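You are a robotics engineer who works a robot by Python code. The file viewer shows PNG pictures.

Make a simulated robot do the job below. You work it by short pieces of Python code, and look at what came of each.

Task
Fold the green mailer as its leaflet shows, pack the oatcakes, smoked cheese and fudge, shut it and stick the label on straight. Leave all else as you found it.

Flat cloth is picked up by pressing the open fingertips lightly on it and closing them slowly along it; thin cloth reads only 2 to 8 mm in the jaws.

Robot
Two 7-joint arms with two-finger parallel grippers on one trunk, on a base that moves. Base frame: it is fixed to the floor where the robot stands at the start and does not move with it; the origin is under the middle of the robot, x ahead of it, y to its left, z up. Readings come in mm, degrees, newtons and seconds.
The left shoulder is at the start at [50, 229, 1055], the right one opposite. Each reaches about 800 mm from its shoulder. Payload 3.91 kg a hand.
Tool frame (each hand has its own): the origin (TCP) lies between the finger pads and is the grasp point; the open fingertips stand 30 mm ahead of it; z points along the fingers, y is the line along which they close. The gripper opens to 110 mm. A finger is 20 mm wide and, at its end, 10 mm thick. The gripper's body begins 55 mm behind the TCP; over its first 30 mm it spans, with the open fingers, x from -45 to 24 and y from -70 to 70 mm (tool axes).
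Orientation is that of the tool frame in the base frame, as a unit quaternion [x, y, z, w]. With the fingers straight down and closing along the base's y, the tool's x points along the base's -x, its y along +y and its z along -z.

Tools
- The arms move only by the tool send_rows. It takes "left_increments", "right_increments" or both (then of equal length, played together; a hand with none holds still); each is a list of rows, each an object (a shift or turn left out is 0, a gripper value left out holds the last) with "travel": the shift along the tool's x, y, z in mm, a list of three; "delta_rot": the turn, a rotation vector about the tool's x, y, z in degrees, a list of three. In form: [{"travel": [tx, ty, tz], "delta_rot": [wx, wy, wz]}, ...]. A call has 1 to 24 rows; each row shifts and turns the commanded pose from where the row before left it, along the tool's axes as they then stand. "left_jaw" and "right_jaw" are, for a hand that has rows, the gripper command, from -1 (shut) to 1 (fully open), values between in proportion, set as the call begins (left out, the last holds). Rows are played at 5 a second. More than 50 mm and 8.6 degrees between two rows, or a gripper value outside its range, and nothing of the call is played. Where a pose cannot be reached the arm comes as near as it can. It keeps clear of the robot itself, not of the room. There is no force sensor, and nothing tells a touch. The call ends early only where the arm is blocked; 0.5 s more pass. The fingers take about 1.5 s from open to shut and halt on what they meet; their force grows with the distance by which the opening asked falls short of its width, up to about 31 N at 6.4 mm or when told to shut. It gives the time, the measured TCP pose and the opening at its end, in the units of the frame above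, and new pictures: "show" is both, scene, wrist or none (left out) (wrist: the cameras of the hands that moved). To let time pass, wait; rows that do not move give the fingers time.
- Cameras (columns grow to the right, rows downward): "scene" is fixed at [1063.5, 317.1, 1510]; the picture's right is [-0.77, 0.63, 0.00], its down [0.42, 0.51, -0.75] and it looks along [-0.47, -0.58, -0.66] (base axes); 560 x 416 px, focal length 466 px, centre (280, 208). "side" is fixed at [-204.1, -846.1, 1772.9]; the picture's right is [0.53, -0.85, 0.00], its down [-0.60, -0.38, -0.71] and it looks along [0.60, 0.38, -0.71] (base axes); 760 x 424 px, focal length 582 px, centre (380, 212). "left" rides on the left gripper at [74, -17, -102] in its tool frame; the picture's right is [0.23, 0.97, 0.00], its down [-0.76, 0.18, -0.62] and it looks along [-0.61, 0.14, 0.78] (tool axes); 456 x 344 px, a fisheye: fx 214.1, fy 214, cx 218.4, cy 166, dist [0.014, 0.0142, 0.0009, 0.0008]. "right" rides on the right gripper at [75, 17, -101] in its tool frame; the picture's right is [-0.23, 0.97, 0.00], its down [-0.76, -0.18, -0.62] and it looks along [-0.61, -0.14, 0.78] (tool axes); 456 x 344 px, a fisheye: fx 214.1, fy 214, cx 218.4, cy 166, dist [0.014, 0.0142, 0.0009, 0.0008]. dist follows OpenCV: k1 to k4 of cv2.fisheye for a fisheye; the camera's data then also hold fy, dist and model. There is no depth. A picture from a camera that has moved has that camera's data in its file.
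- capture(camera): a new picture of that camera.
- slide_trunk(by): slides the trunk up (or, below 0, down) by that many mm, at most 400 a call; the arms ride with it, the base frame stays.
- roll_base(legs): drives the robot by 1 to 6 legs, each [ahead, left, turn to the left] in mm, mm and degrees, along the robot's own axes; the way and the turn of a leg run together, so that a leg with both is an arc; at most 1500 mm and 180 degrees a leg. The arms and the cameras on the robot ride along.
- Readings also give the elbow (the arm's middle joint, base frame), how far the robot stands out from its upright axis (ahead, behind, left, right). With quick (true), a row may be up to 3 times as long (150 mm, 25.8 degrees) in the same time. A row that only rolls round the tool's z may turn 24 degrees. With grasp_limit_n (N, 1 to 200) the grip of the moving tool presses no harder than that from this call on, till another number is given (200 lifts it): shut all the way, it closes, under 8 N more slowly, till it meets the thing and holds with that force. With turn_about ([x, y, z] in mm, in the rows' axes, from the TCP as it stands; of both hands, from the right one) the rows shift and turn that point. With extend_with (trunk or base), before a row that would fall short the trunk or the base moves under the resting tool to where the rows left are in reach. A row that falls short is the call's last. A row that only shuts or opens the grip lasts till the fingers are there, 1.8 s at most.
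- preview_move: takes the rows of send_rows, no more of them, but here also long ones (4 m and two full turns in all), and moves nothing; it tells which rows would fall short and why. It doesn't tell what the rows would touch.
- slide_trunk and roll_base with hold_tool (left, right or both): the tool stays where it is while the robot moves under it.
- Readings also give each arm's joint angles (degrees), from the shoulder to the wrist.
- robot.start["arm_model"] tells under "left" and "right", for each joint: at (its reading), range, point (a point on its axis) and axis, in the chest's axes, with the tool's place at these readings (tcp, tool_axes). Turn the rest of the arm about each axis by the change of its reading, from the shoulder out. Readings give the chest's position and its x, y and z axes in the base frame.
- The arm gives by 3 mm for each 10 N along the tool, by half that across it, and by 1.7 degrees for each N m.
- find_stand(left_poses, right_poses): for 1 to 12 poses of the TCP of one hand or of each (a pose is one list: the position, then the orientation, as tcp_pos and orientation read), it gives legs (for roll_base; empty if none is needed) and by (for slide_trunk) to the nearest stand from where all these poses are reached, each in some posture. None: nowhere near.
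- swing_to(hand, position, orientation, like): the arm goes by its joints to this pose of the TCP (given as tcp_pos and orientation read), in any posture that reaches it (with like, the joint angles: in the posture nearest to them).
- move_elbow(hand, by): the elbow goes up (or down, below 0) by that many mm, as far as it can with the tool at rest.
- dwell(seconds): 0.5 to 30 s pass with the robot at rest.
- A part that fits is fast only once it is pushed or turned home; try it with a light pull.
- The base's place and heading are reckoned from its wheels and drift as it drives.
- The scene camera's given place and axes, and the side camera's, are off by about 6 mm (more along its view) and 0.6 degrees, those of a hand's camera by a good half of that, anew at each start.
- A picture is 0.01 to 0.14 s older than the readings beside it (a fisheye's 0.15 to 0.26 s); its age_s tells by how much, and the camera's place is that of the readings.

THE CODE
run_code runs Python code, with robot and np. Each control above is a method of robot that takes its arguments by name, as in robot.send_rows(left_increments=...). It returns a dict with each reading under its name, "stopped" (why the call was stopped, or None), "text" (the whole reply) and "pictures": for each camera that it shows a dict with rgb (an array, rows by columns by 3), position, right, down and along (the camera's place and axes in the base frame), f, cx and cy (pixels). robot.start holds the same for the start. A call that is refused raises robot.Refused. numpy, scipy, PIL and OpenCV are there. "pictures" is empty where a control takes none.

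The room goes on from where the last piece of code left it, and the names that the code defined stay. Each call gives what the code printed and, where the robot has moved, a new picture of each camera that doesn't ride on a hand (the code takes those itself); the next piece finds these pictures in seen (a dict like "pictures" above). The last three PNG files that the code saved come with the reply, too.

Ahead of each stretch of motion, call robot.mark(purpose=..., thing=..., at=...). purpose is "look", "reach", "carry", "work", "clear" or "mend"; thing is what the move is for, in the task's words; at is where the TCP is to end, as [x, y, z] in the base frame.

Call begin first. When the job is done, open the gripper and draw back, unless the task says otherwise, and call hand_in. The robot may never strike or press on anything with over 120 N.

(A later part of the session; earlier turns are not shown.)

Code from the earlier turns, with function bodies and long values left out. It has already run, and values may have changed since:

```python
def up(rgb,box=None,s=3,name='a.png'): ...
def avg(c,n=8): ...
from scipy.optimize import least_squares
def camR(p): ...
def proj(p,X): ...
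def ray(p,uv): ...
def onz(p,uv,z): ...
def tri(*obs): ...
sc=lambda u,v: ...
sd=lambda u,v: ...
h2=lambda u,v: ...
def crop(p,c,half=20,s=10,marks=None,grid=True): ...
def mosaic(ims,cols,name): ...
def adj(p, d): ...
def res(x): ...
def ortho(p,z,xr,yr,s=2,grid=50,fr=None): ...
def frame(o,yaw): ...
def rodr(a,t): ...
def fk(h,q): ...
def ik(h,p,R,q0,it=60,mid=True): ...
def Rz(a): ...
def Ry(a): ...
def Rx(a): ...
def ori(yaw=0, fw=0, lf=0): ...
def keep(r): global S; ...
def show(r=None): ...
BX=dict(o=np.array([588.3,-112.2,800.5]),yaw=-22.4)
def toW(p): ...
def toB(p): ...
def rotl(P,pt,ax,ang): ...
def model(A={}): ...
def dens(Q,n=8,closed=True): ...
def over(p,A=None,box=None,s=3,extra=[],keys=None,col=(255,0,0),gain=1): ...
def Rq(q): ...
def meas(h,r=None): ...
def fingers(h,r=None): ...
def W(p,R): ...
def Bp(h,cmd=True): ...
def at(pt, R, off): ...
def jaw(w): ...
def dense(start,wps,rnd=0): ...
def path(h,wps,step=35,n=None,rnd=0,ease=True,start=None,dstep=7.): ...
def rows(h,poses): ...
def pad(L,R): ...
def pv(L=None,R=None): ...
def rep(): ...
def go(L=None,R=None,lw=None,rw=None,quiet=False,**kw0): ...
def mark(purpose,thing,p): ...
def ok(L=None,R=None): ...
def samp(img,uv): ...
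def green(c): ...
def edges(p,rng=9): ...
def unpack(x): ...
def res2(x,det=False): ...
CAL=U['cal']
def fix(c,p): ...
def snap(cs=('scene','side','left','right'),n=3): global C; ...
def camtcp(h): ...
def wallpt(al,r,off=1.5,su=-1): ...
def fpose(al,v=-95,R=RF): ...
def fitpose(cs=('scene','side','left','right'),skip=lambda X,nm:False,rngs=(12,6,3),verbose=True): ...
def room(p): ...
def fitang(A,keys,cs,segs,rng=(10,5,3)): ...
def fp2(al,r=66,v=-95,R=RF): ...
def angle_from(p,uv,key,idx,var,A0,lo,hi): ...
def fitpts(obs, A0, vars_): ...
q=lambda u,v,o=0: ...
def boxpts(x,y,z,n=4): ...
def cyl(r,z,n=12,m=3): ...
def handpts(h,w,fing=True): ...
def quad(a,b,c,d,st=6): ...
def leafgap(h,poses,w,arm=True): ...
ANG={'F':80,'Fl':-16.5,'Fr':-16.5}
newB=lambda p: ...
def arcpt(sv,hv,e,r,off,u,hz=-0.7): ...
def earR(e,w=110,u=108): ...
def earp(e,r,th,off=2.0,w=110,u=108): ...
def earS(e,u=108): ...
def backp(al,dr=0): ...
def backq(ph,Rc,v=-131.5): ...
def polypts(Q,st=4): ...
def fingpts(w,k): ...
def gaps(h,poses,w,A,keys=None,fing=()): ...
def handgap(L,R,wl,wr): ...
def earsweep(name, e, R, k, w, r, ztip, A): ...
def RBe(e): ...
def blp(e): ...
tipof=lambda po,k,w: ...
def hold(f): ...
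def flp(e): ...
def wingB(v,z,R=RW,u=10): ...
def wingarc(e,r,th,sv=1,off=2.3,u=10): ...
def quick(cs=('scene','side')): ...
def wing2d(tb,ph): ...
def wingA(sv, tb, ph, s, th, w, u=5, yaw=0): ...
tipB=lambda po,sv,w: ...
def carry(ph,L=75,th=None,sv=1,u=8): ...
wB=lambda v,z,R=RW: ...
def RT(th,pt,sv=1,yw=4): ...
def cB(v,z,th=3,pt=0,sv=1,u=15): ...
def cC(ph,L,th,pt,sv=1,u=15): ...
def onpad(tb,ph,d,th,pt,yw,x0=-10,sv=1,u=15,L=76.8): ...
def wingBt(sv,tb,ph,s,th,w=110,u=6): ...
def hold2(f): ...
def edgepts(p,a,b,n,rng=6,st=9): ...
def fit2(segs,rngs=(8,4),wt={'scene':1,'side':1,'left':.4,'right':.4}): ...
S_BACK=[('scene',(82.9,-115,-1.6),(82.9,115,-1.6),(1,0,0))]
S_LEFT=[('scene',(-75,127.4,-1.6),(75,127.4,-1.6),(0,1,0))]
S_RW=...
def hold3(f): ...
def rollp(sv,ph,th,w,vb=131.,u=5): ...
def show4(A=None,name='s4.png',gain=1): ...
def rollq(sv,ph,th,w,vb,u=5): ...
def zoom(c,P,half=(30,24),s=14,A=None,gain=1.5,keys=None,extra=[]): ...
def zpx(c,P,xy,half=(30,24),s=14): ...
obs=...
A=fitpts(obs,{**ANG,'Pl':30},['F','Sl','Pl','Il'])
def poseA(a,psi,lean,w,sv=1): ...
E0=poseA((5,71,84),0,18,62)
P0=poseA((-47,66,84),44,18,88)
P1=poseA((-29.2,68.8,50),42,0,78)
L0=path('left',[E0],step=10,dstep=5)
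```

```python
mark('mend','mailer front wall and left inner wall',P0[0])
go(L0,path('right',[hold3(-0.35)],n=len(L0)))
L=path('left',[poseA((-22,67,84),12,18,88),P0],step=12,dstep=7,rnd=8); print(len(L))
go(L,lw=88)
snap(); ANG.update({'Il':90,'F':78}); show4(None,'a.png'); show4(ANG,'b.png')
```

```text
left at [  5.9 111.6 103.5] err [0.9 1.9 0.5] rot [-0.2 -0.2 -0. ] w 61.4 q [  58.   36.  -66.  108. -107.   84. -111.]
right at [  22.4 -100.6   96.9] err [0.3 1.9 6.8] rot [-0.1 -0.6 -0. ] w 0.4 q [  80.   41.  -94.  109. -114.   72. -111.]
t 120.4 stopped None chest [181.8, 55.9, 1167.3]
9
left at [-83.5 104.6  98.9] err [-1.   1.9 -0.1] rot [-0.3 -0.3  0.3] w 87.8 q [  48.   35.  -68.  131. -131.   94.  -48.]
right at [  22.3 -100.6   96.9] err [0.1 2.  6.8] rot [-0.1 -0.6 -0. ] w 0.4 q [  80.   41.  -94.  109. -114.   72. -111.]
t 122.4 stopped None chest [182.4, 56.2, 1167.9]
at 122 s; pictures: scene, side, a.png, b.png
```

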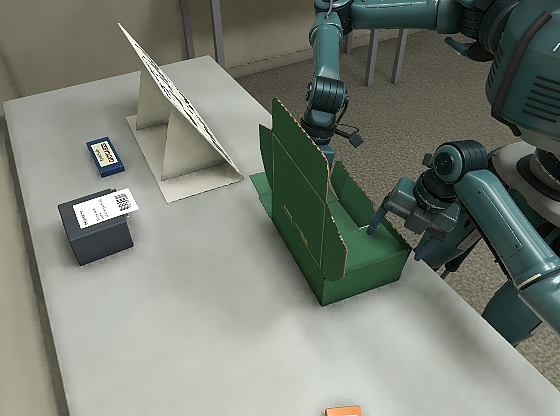

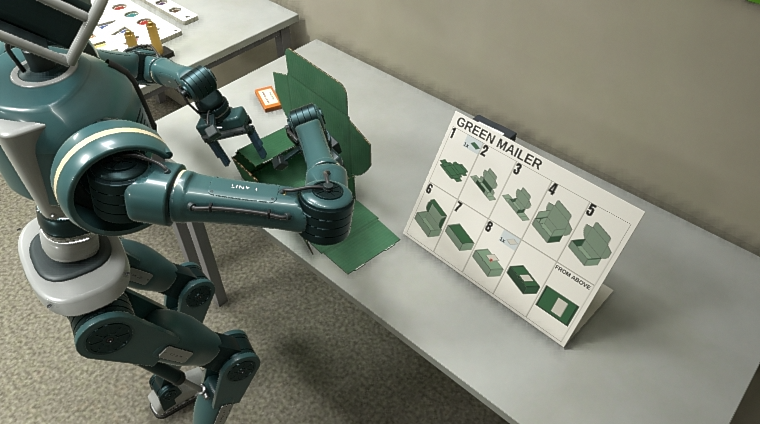

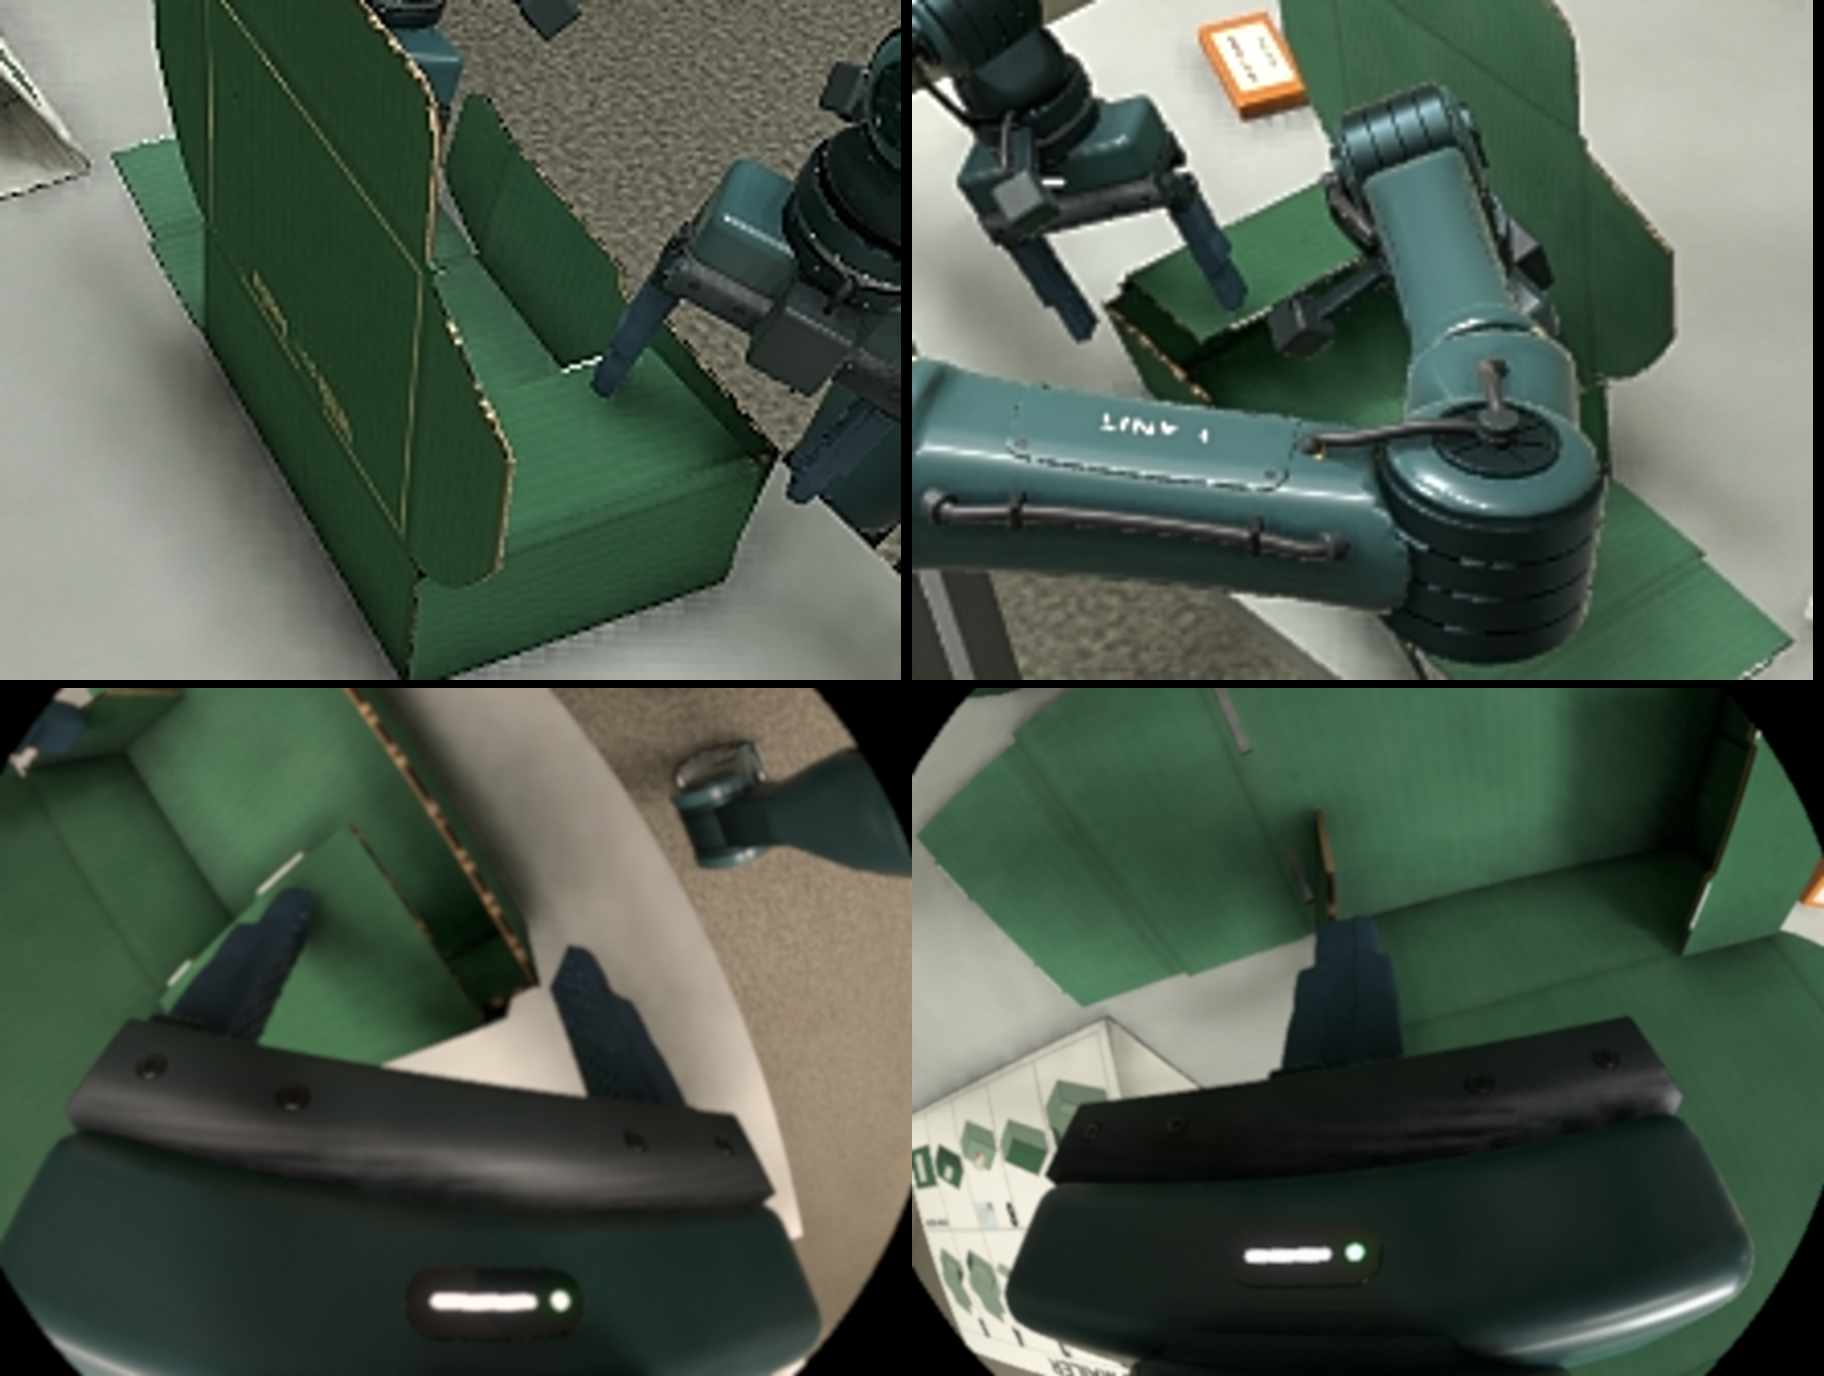

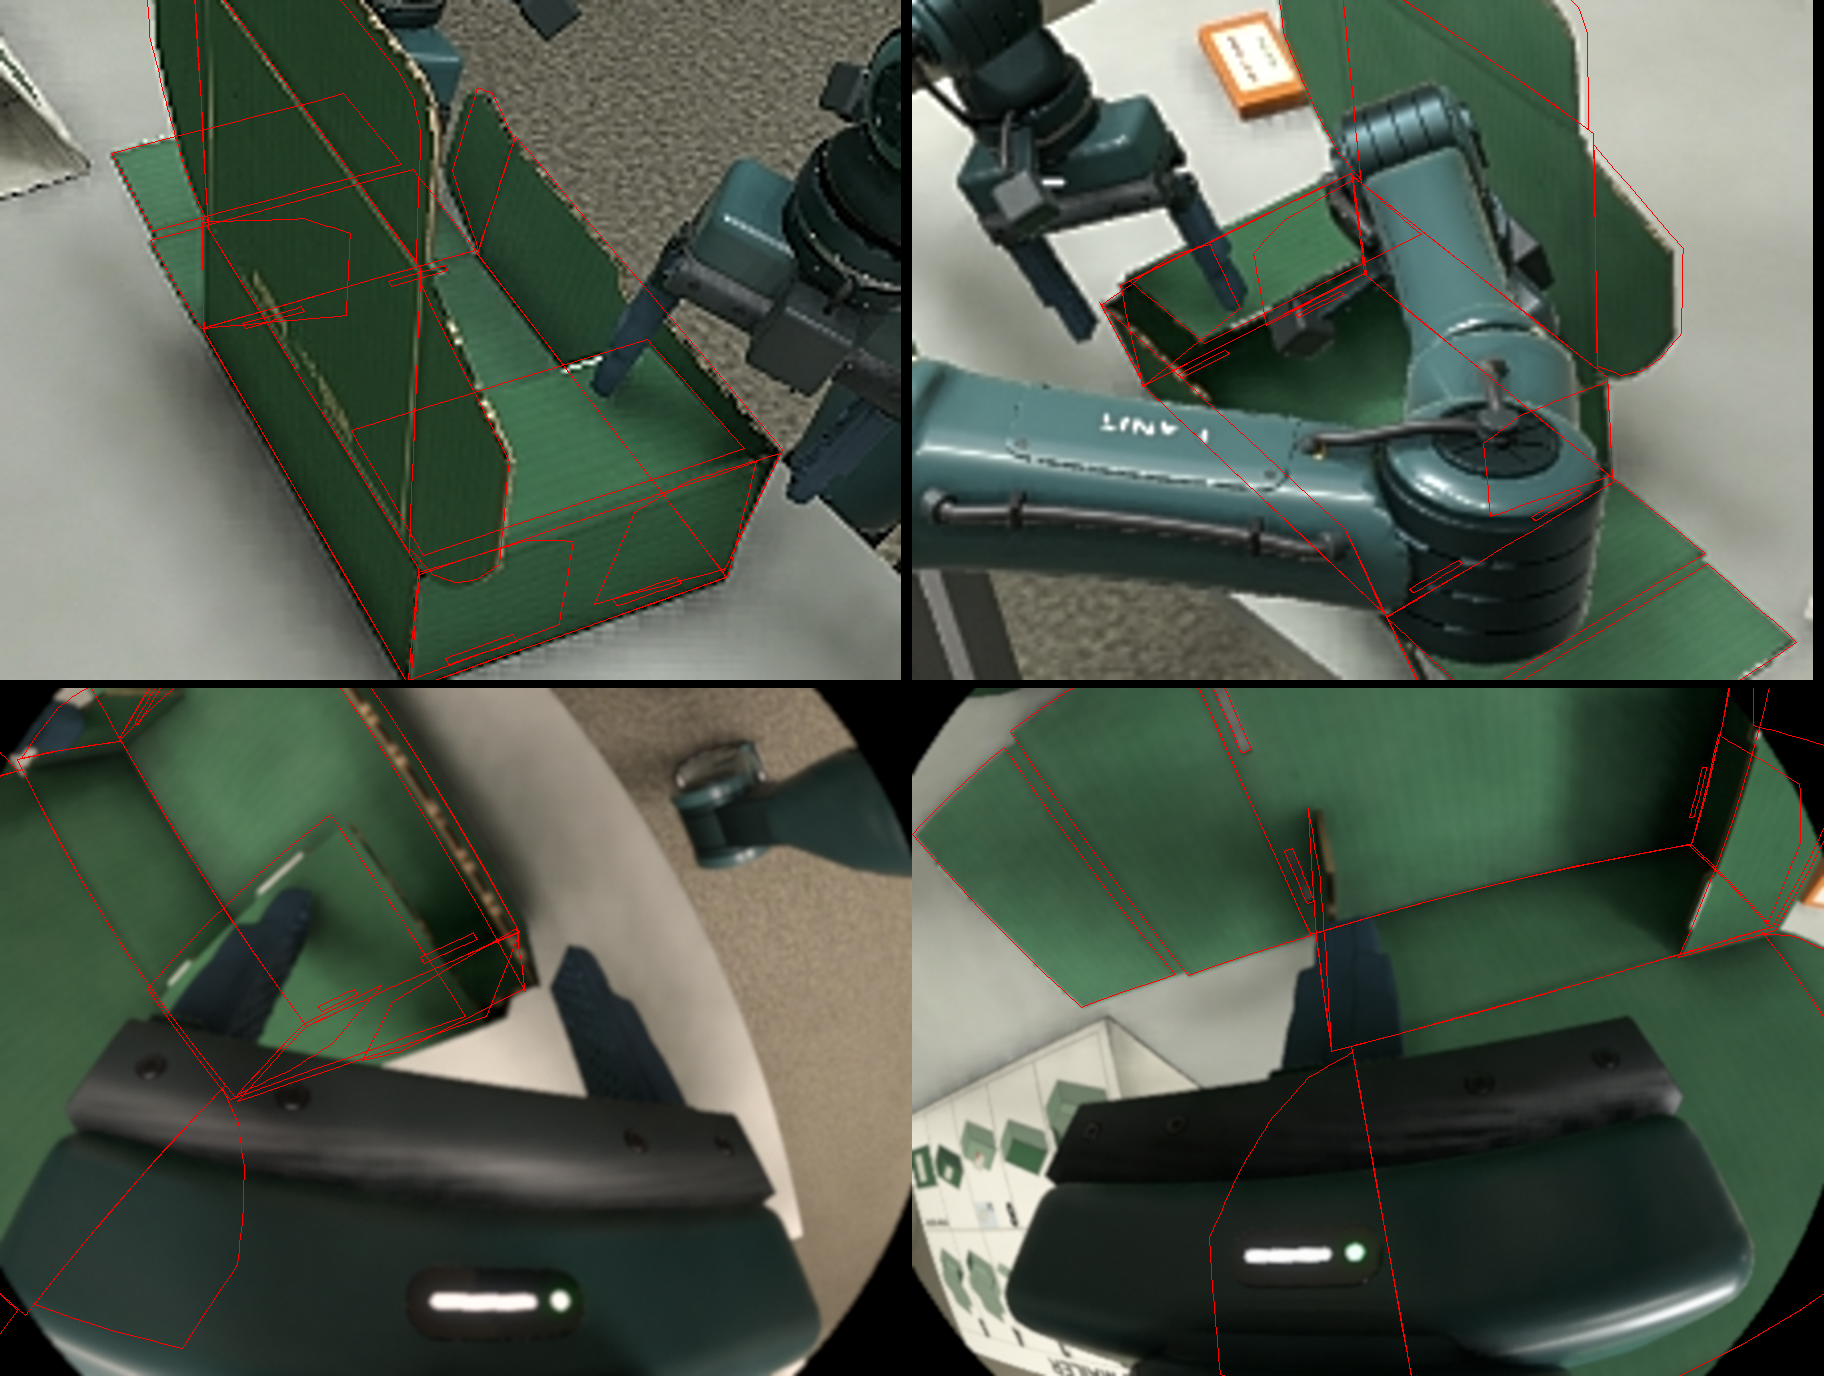

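```python
snap(n=6)
fit2(S_BACK+S_LEFT+S_RW)
ANG.update({'F':80.5,'Sl':88})
FX=fingers('left')
mosaic([over(C['left'],None,(200,110,320,200),7,gain=1.7),over(C['left'],ANG,(200,110,320,200),7,gain=1.7,keys=['F','Sl','Il'],extra=FX),zoom('scene',(-80,115,60),A=ANG,keys=['F','Sl','Il'],extra=FX),zoom('side',(-80,115,60),A=ANG,keys=['F','Sl','Il'],extra=FX)],2,'a.png')
print([toB(f) for f in FX]); print(camtcp('left'))
```

```text
pose [ 576.9 -129.6  -15.9] moved [-0.  -0.1  0. ] 0.04 [25, 16, 7, 5, 4, 7, 7, 5, 4, 6] 0.2
[array([[-49.4,  84.2, 122.2],
       [-40.6,  75.1,  84.3],
       [-54.9,  61.2,  84.3],
       [-63.7,  70.2, 122.2]]), array([[-107.5,  143.9,   94.5],
       [ -98.7,  134.8,   56.6],
       [-113. ,  120.9,   56.6],
       [-121.8,  129.9,   94.5]])]
[-83.2 104.2  99. ]
at 122 s; pictures: a.png
```

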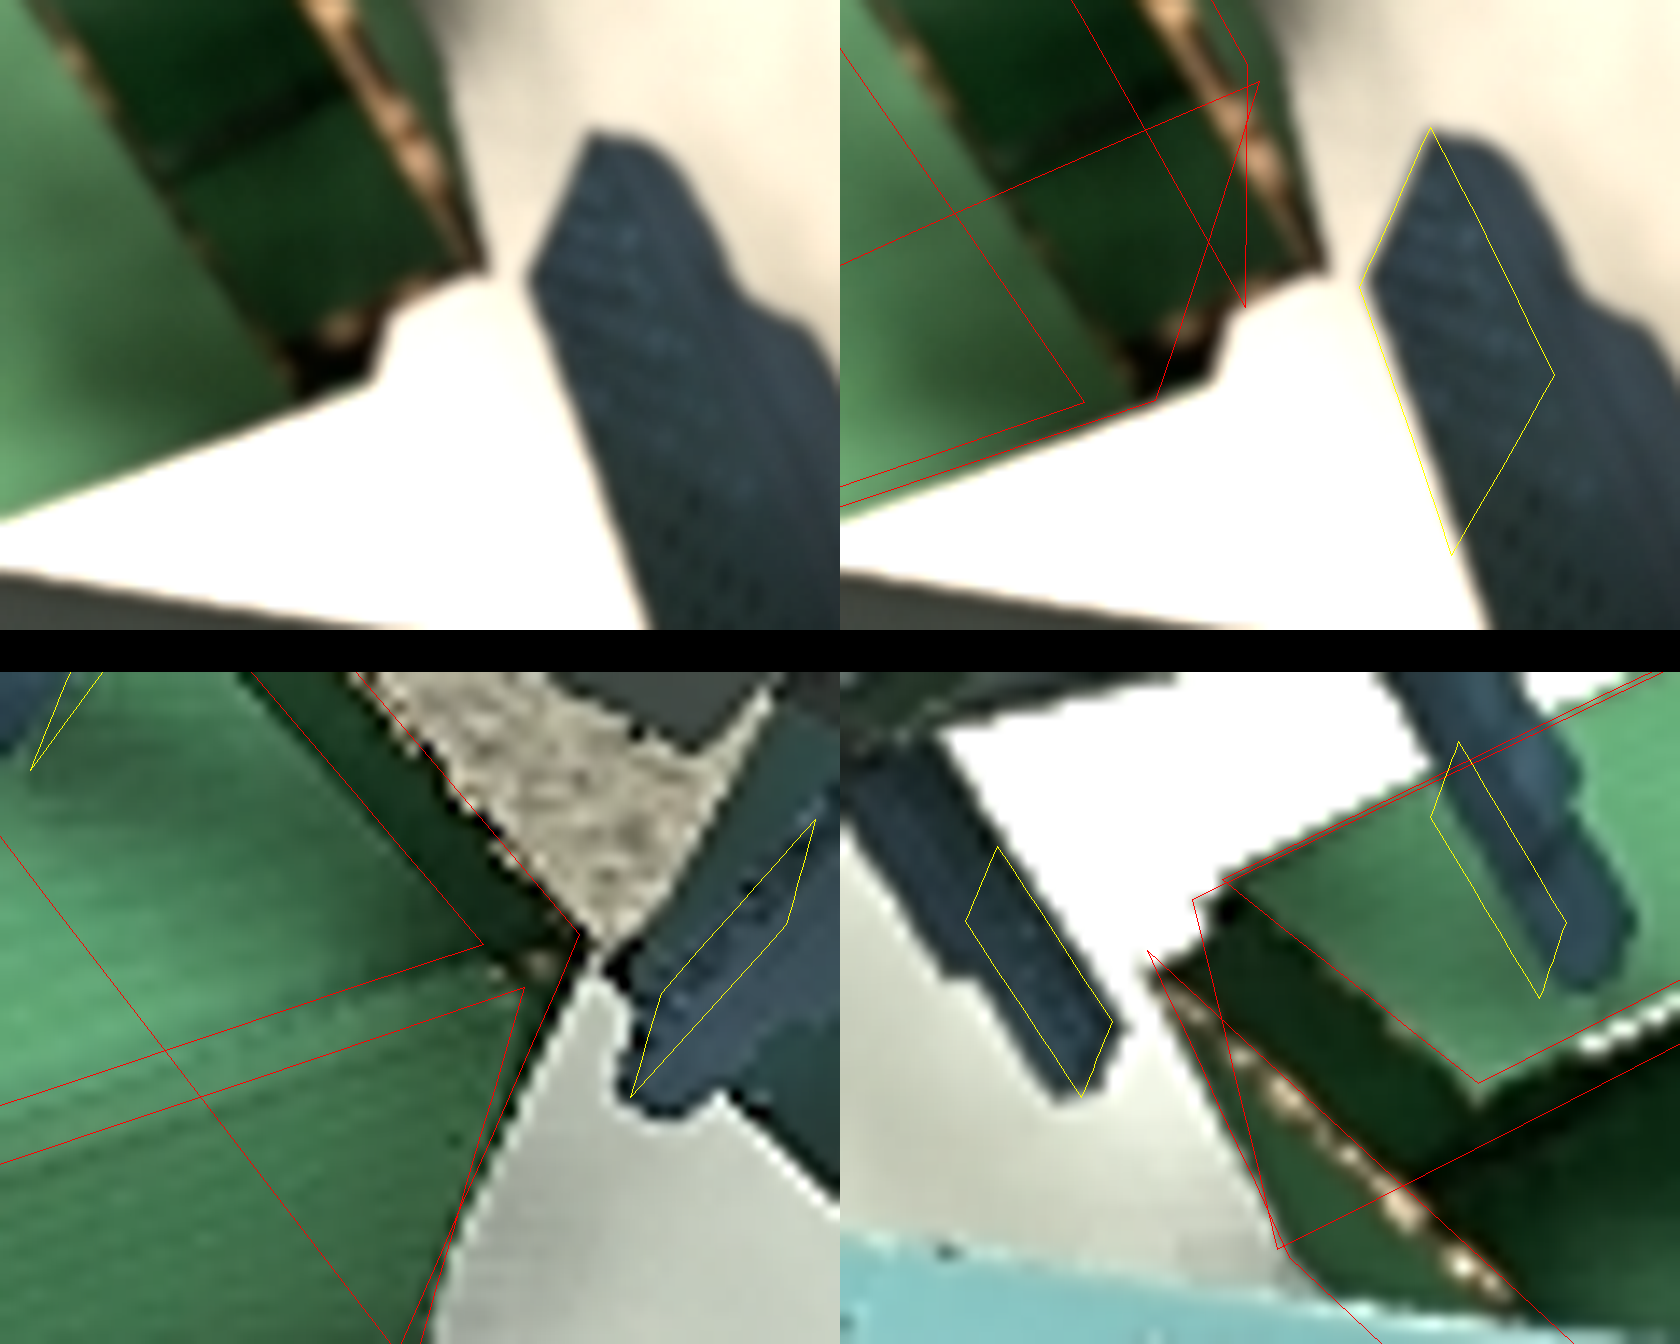

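```python
A2={**ANG,'Il':91}
mosaic([over(C['left'],None,(40,20,300,200),7,gain=1.6)],1,'a.png')
mosaic([zoom('scene',(-50,70,85),(20,20),20,extra=FX),zoom('side',(-50,70,85),(20,20),20,extra=FX),zoom('scene',(-105,128,57),(20,20),20,extra=FX),zoom('side',(-105,128,57),(20,20),20,extra=FX)],2,'b.png')
print(CAL)
```

```text
{'scene': array([ 0.3,  0.6, -0.3,  0.3,  7.5,  9.3]), 'side': array([ 0.3, -0.2, -0.1,  5.8,  1. , -0.3]), 'left': array([ 0.1,  0.1, -0.2, -1.1,  5.1,  7.9]), 'right': array([ 0.3,  0.2,  0.2, -0.5,  2.7, -0.4])}
at 122 s; pictures: a.png, b.png
```

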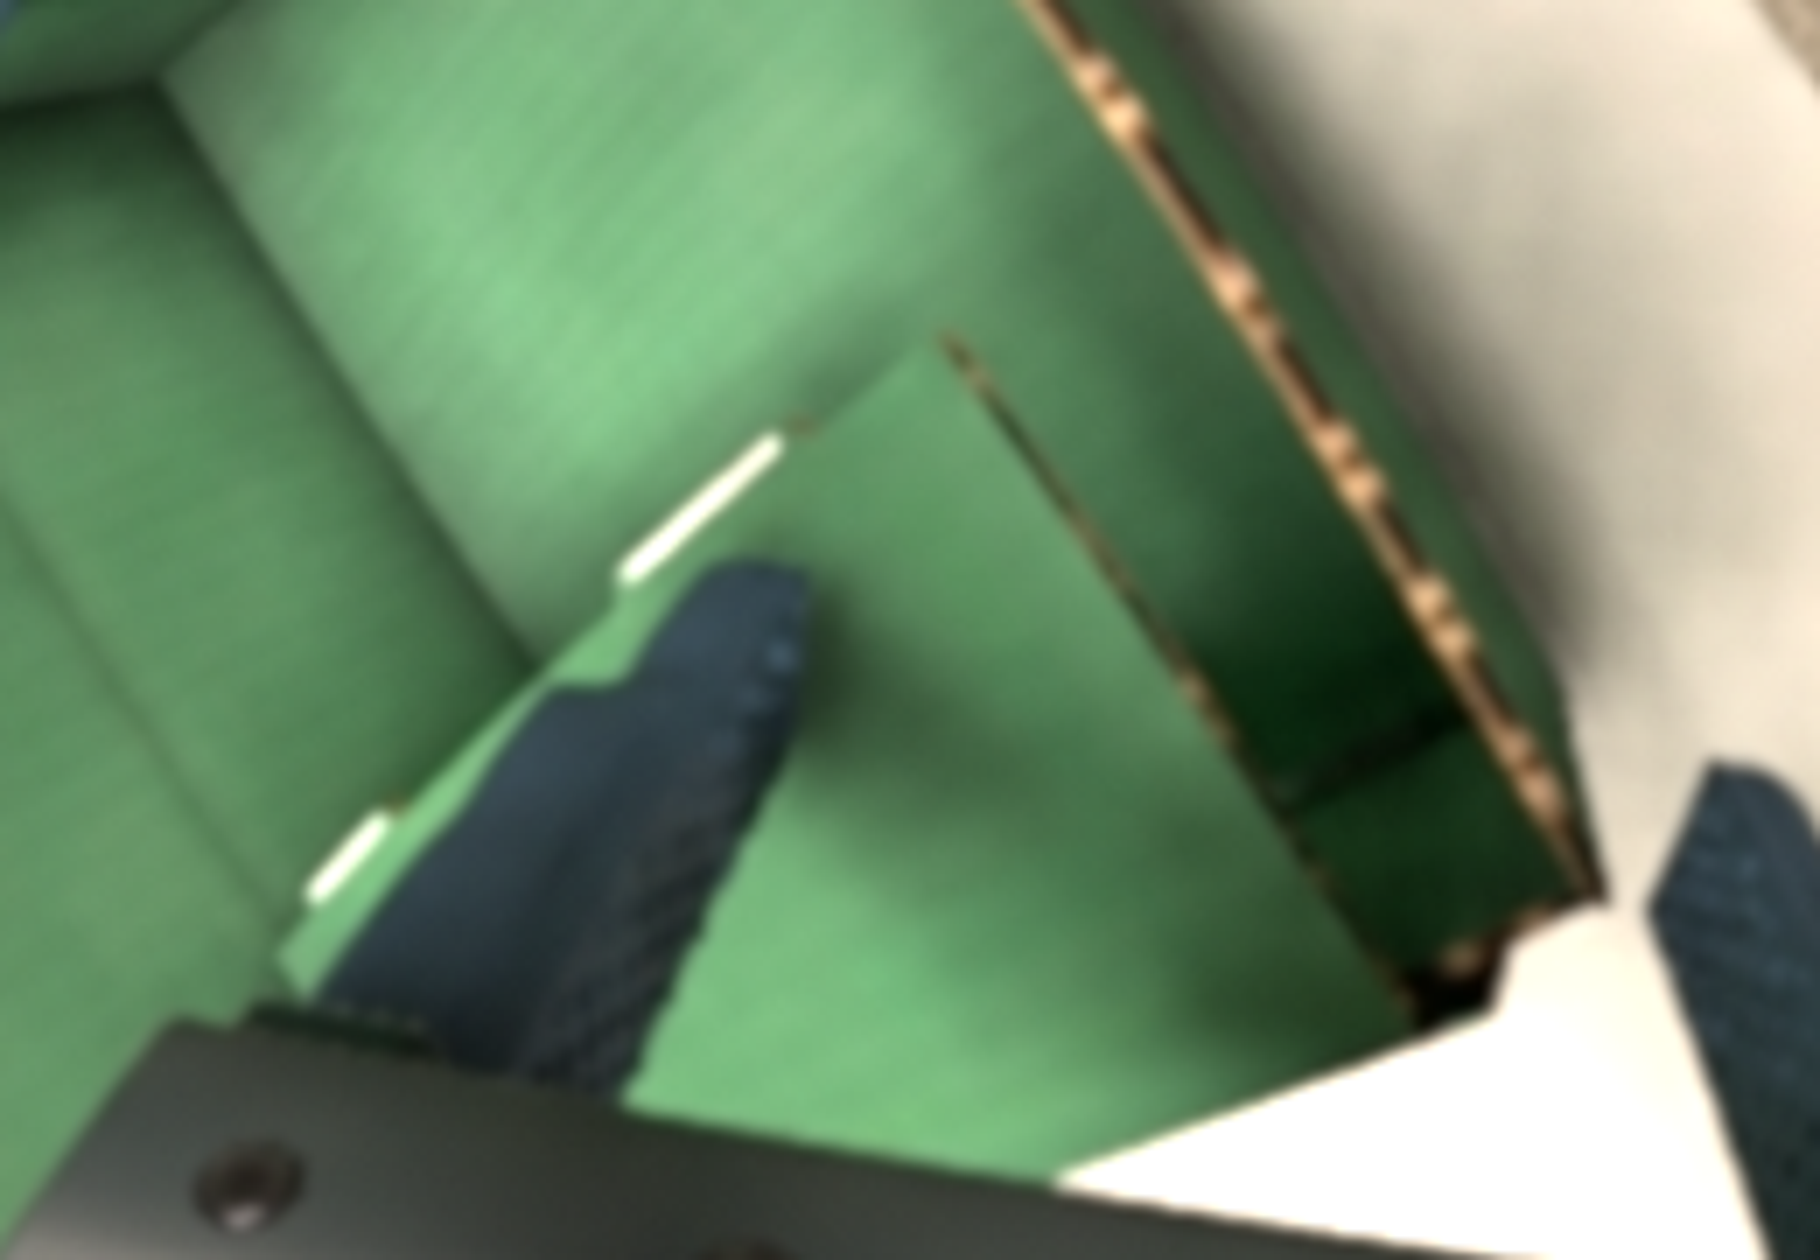

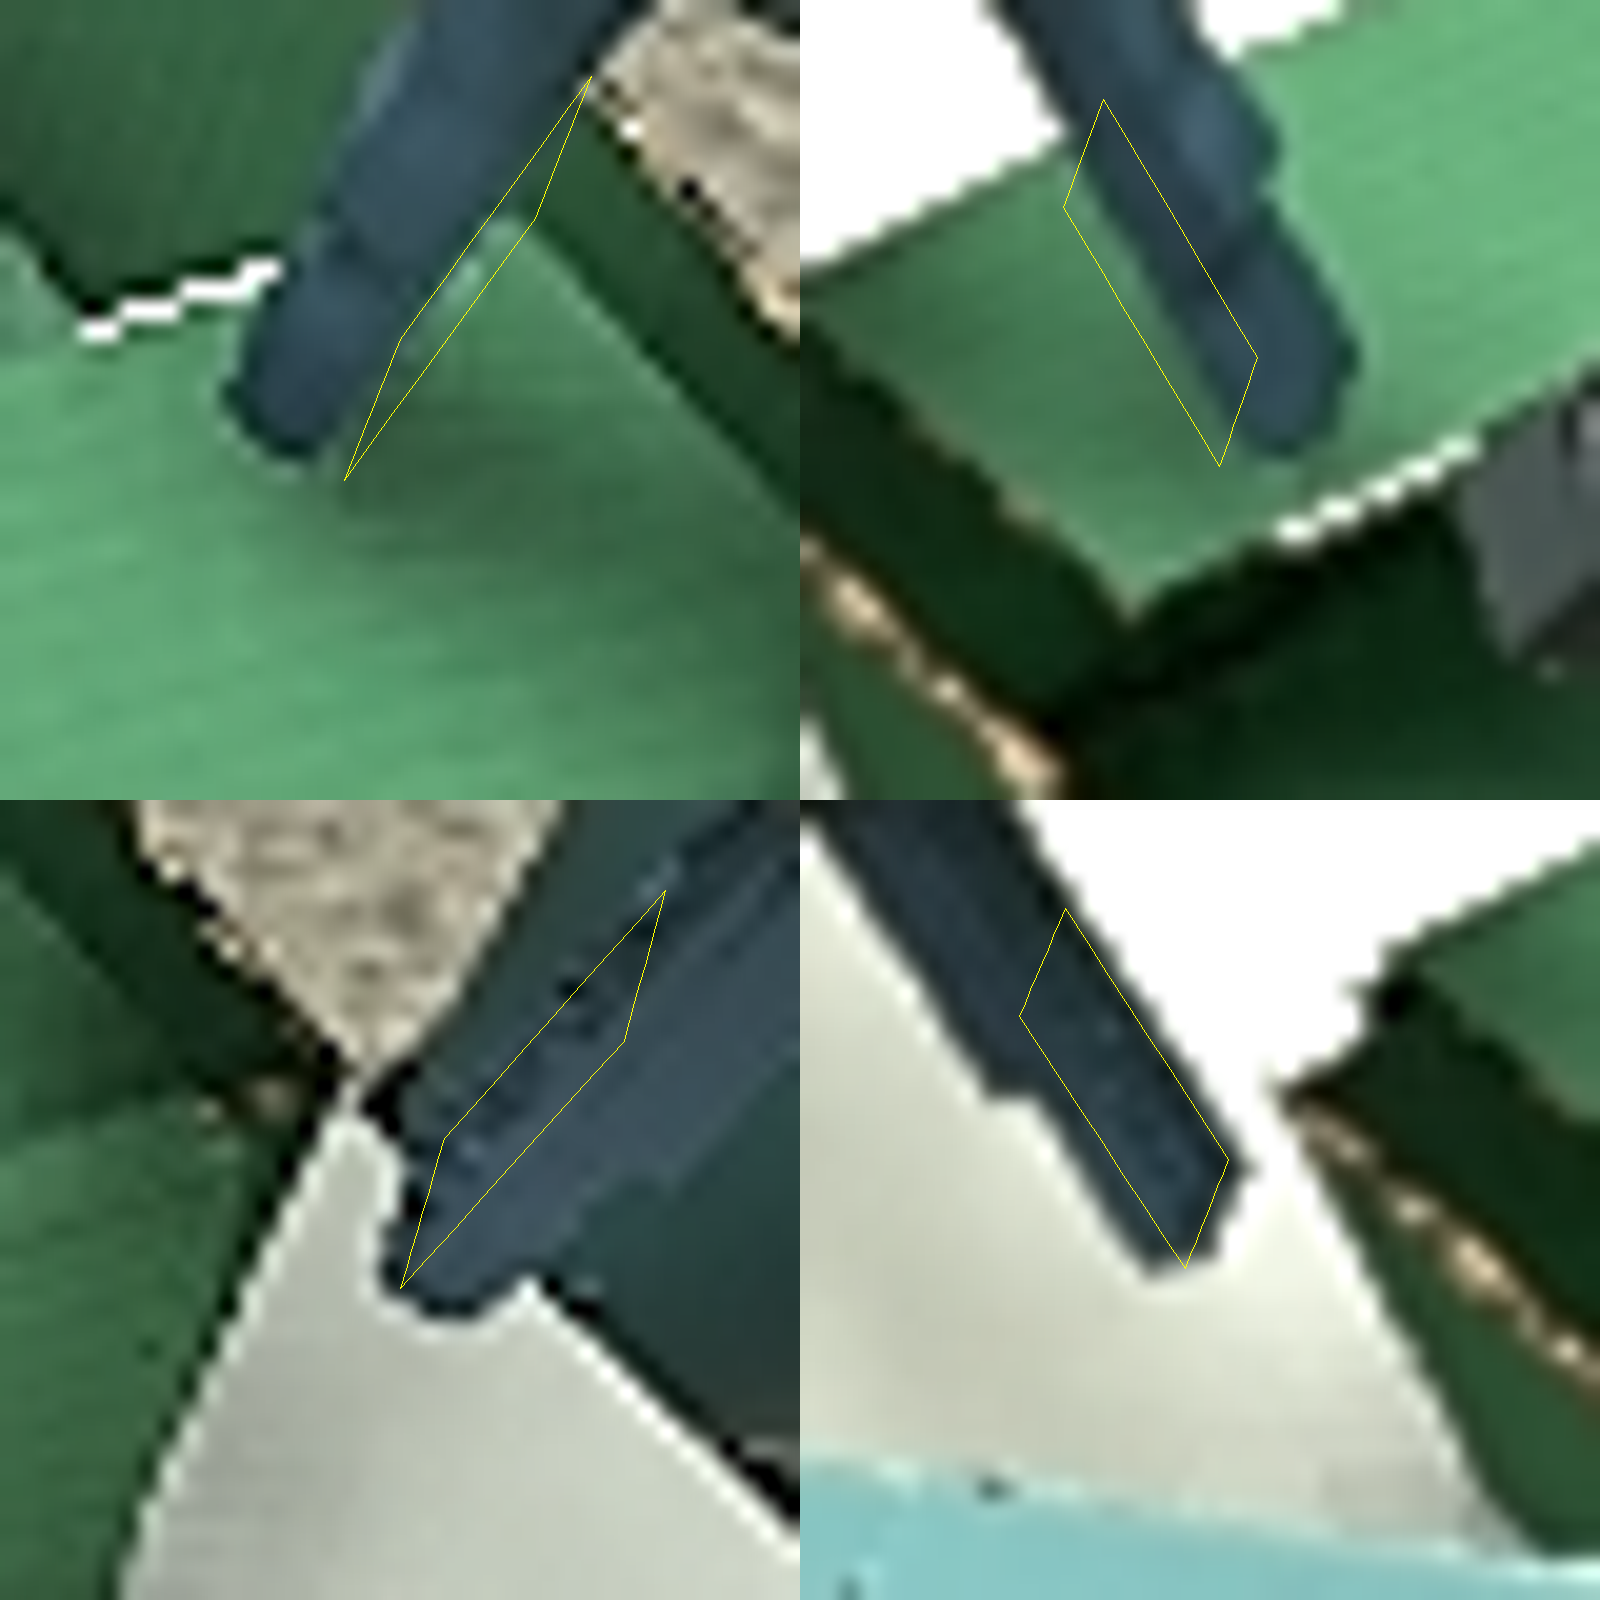

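```python
def shifted(p,d):
    q=dict(p); q['position']=np.asarray(p['position'])+Rz(BX['yaw'])@d; return q
lp=lambda x,y:np.array([40+x/7,20+y/7])
obsL=[(lp(940,335),'Il',1,(0,0,1.4)),(lp(278,960),'Il',2,(0,0,1.4)),(lp(1607,903),'F',2,(-1.4,1.4,0)),(lp(1495,1015),'Sl',1,(0,1.4,0)),(lp(1562,680),'F',3,(-1.4,1.4,-1.5)),(lp(160,80),'B',0,(-1.4,1.4,0)),(lp(1420,1030),'Il',0,(0,0,1.4))]
obsF=[('side',zpx('side',(-50,70,85),(1130-800,618),(20,20),20),'Il',1,(0,0,0)),('side',zpx('side',(-105,128,57),(1275-800,1085-800),(20,20),20),'F',2,(-1.4,1.4,0)),('scene',zpx('scene',(-50,70,85),(503,212),(20,20),20),'Il',1,(0,0,1.4)),('scene',zpx('scene',(-105,128,57),(345,1075-800),(20,20),20),'F',2,(-1.4,1.4,0))]
def f(x):
    m=model({**ANG,'F':x[3],'Sl':x[4],'Il':x[5],'Pl':x[6]}); cl=shifted(C['left'],x[:3])
    return np.concatenate([0.6*(proj(cl,toW(m[k][i]+o))-uv) for uv,k,i,o in obsL]+[proj(C[c],toW(m[k][i]+o))-uv for c,uv,k,i,o in obsF]+[x[:3]/6,[(x[6]-40)/15]])
s=least_squares(f,[0,0,0,80,88,91,40]); print(s.x,s.fun)
```

```text
[ 2.8 -1.2  4.4 79.1 87.2 92.8 37.3] [ 0.7  0.1 -0.3 -2.6 -0.5  1.1 -0.7  1.1  0.4  0.5  1.4 -3.5 -0.8  0.6 -0.2 -1.2 -1.3 -0.9  1.2 -1.1  1.1 -0.9  0.5 -0.2  0.7 -0.2]
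at 122 s; pictures: none, as the robot has not moved
```

```python
OFF=np.array([1.7,0.3,0])
def poseB(b,psi,lean,w,sv=1): return at(np.array(b)-OFF,Rz(sv*psi)@ori(0,0,-sv*lean),(0,sv*w/2,30))
wp=[poseB((-87,125.5,57),43,14,88),poseB((-82.5,125.9,54),42,9,88),poseB((-82.5,125.9,52),42,0,88)]
L=path('left',wp,step=7,dstep=3.5,rnd=3); print(len(L),ok(L),handgap(L,[Bp('right')],88,0))
mark('work','mailer front wall and left inner wall',L[-1][0])
go(L)
snap(); ANG.update({'Il':121,'F':88,'Sl':90}); show4(None,'a.png'); show4(ANG,'b.png')
```

```text
8 rows: every row is in reach
8 True 65
left at [-56.5  96.   84. ] err [-1.8  3.1  2. ] rot [ 0.2  0.3 -0. ] w 88.6 q [  58.   25.  -72.  112. -116.  103.  -54.]
right at [  22.3 -100.4   96.9] err [0.2 2.1 6.8] rot [-0.1 -0.8 -0. ] w 0.4 q [  80.   41.  -94.  109. -114.   72. -111.]
t 124.5 stopped None chest [181.9, 57.3, 1167.8]
at 124 s; pictures: scene, side, a.png, b.png
```

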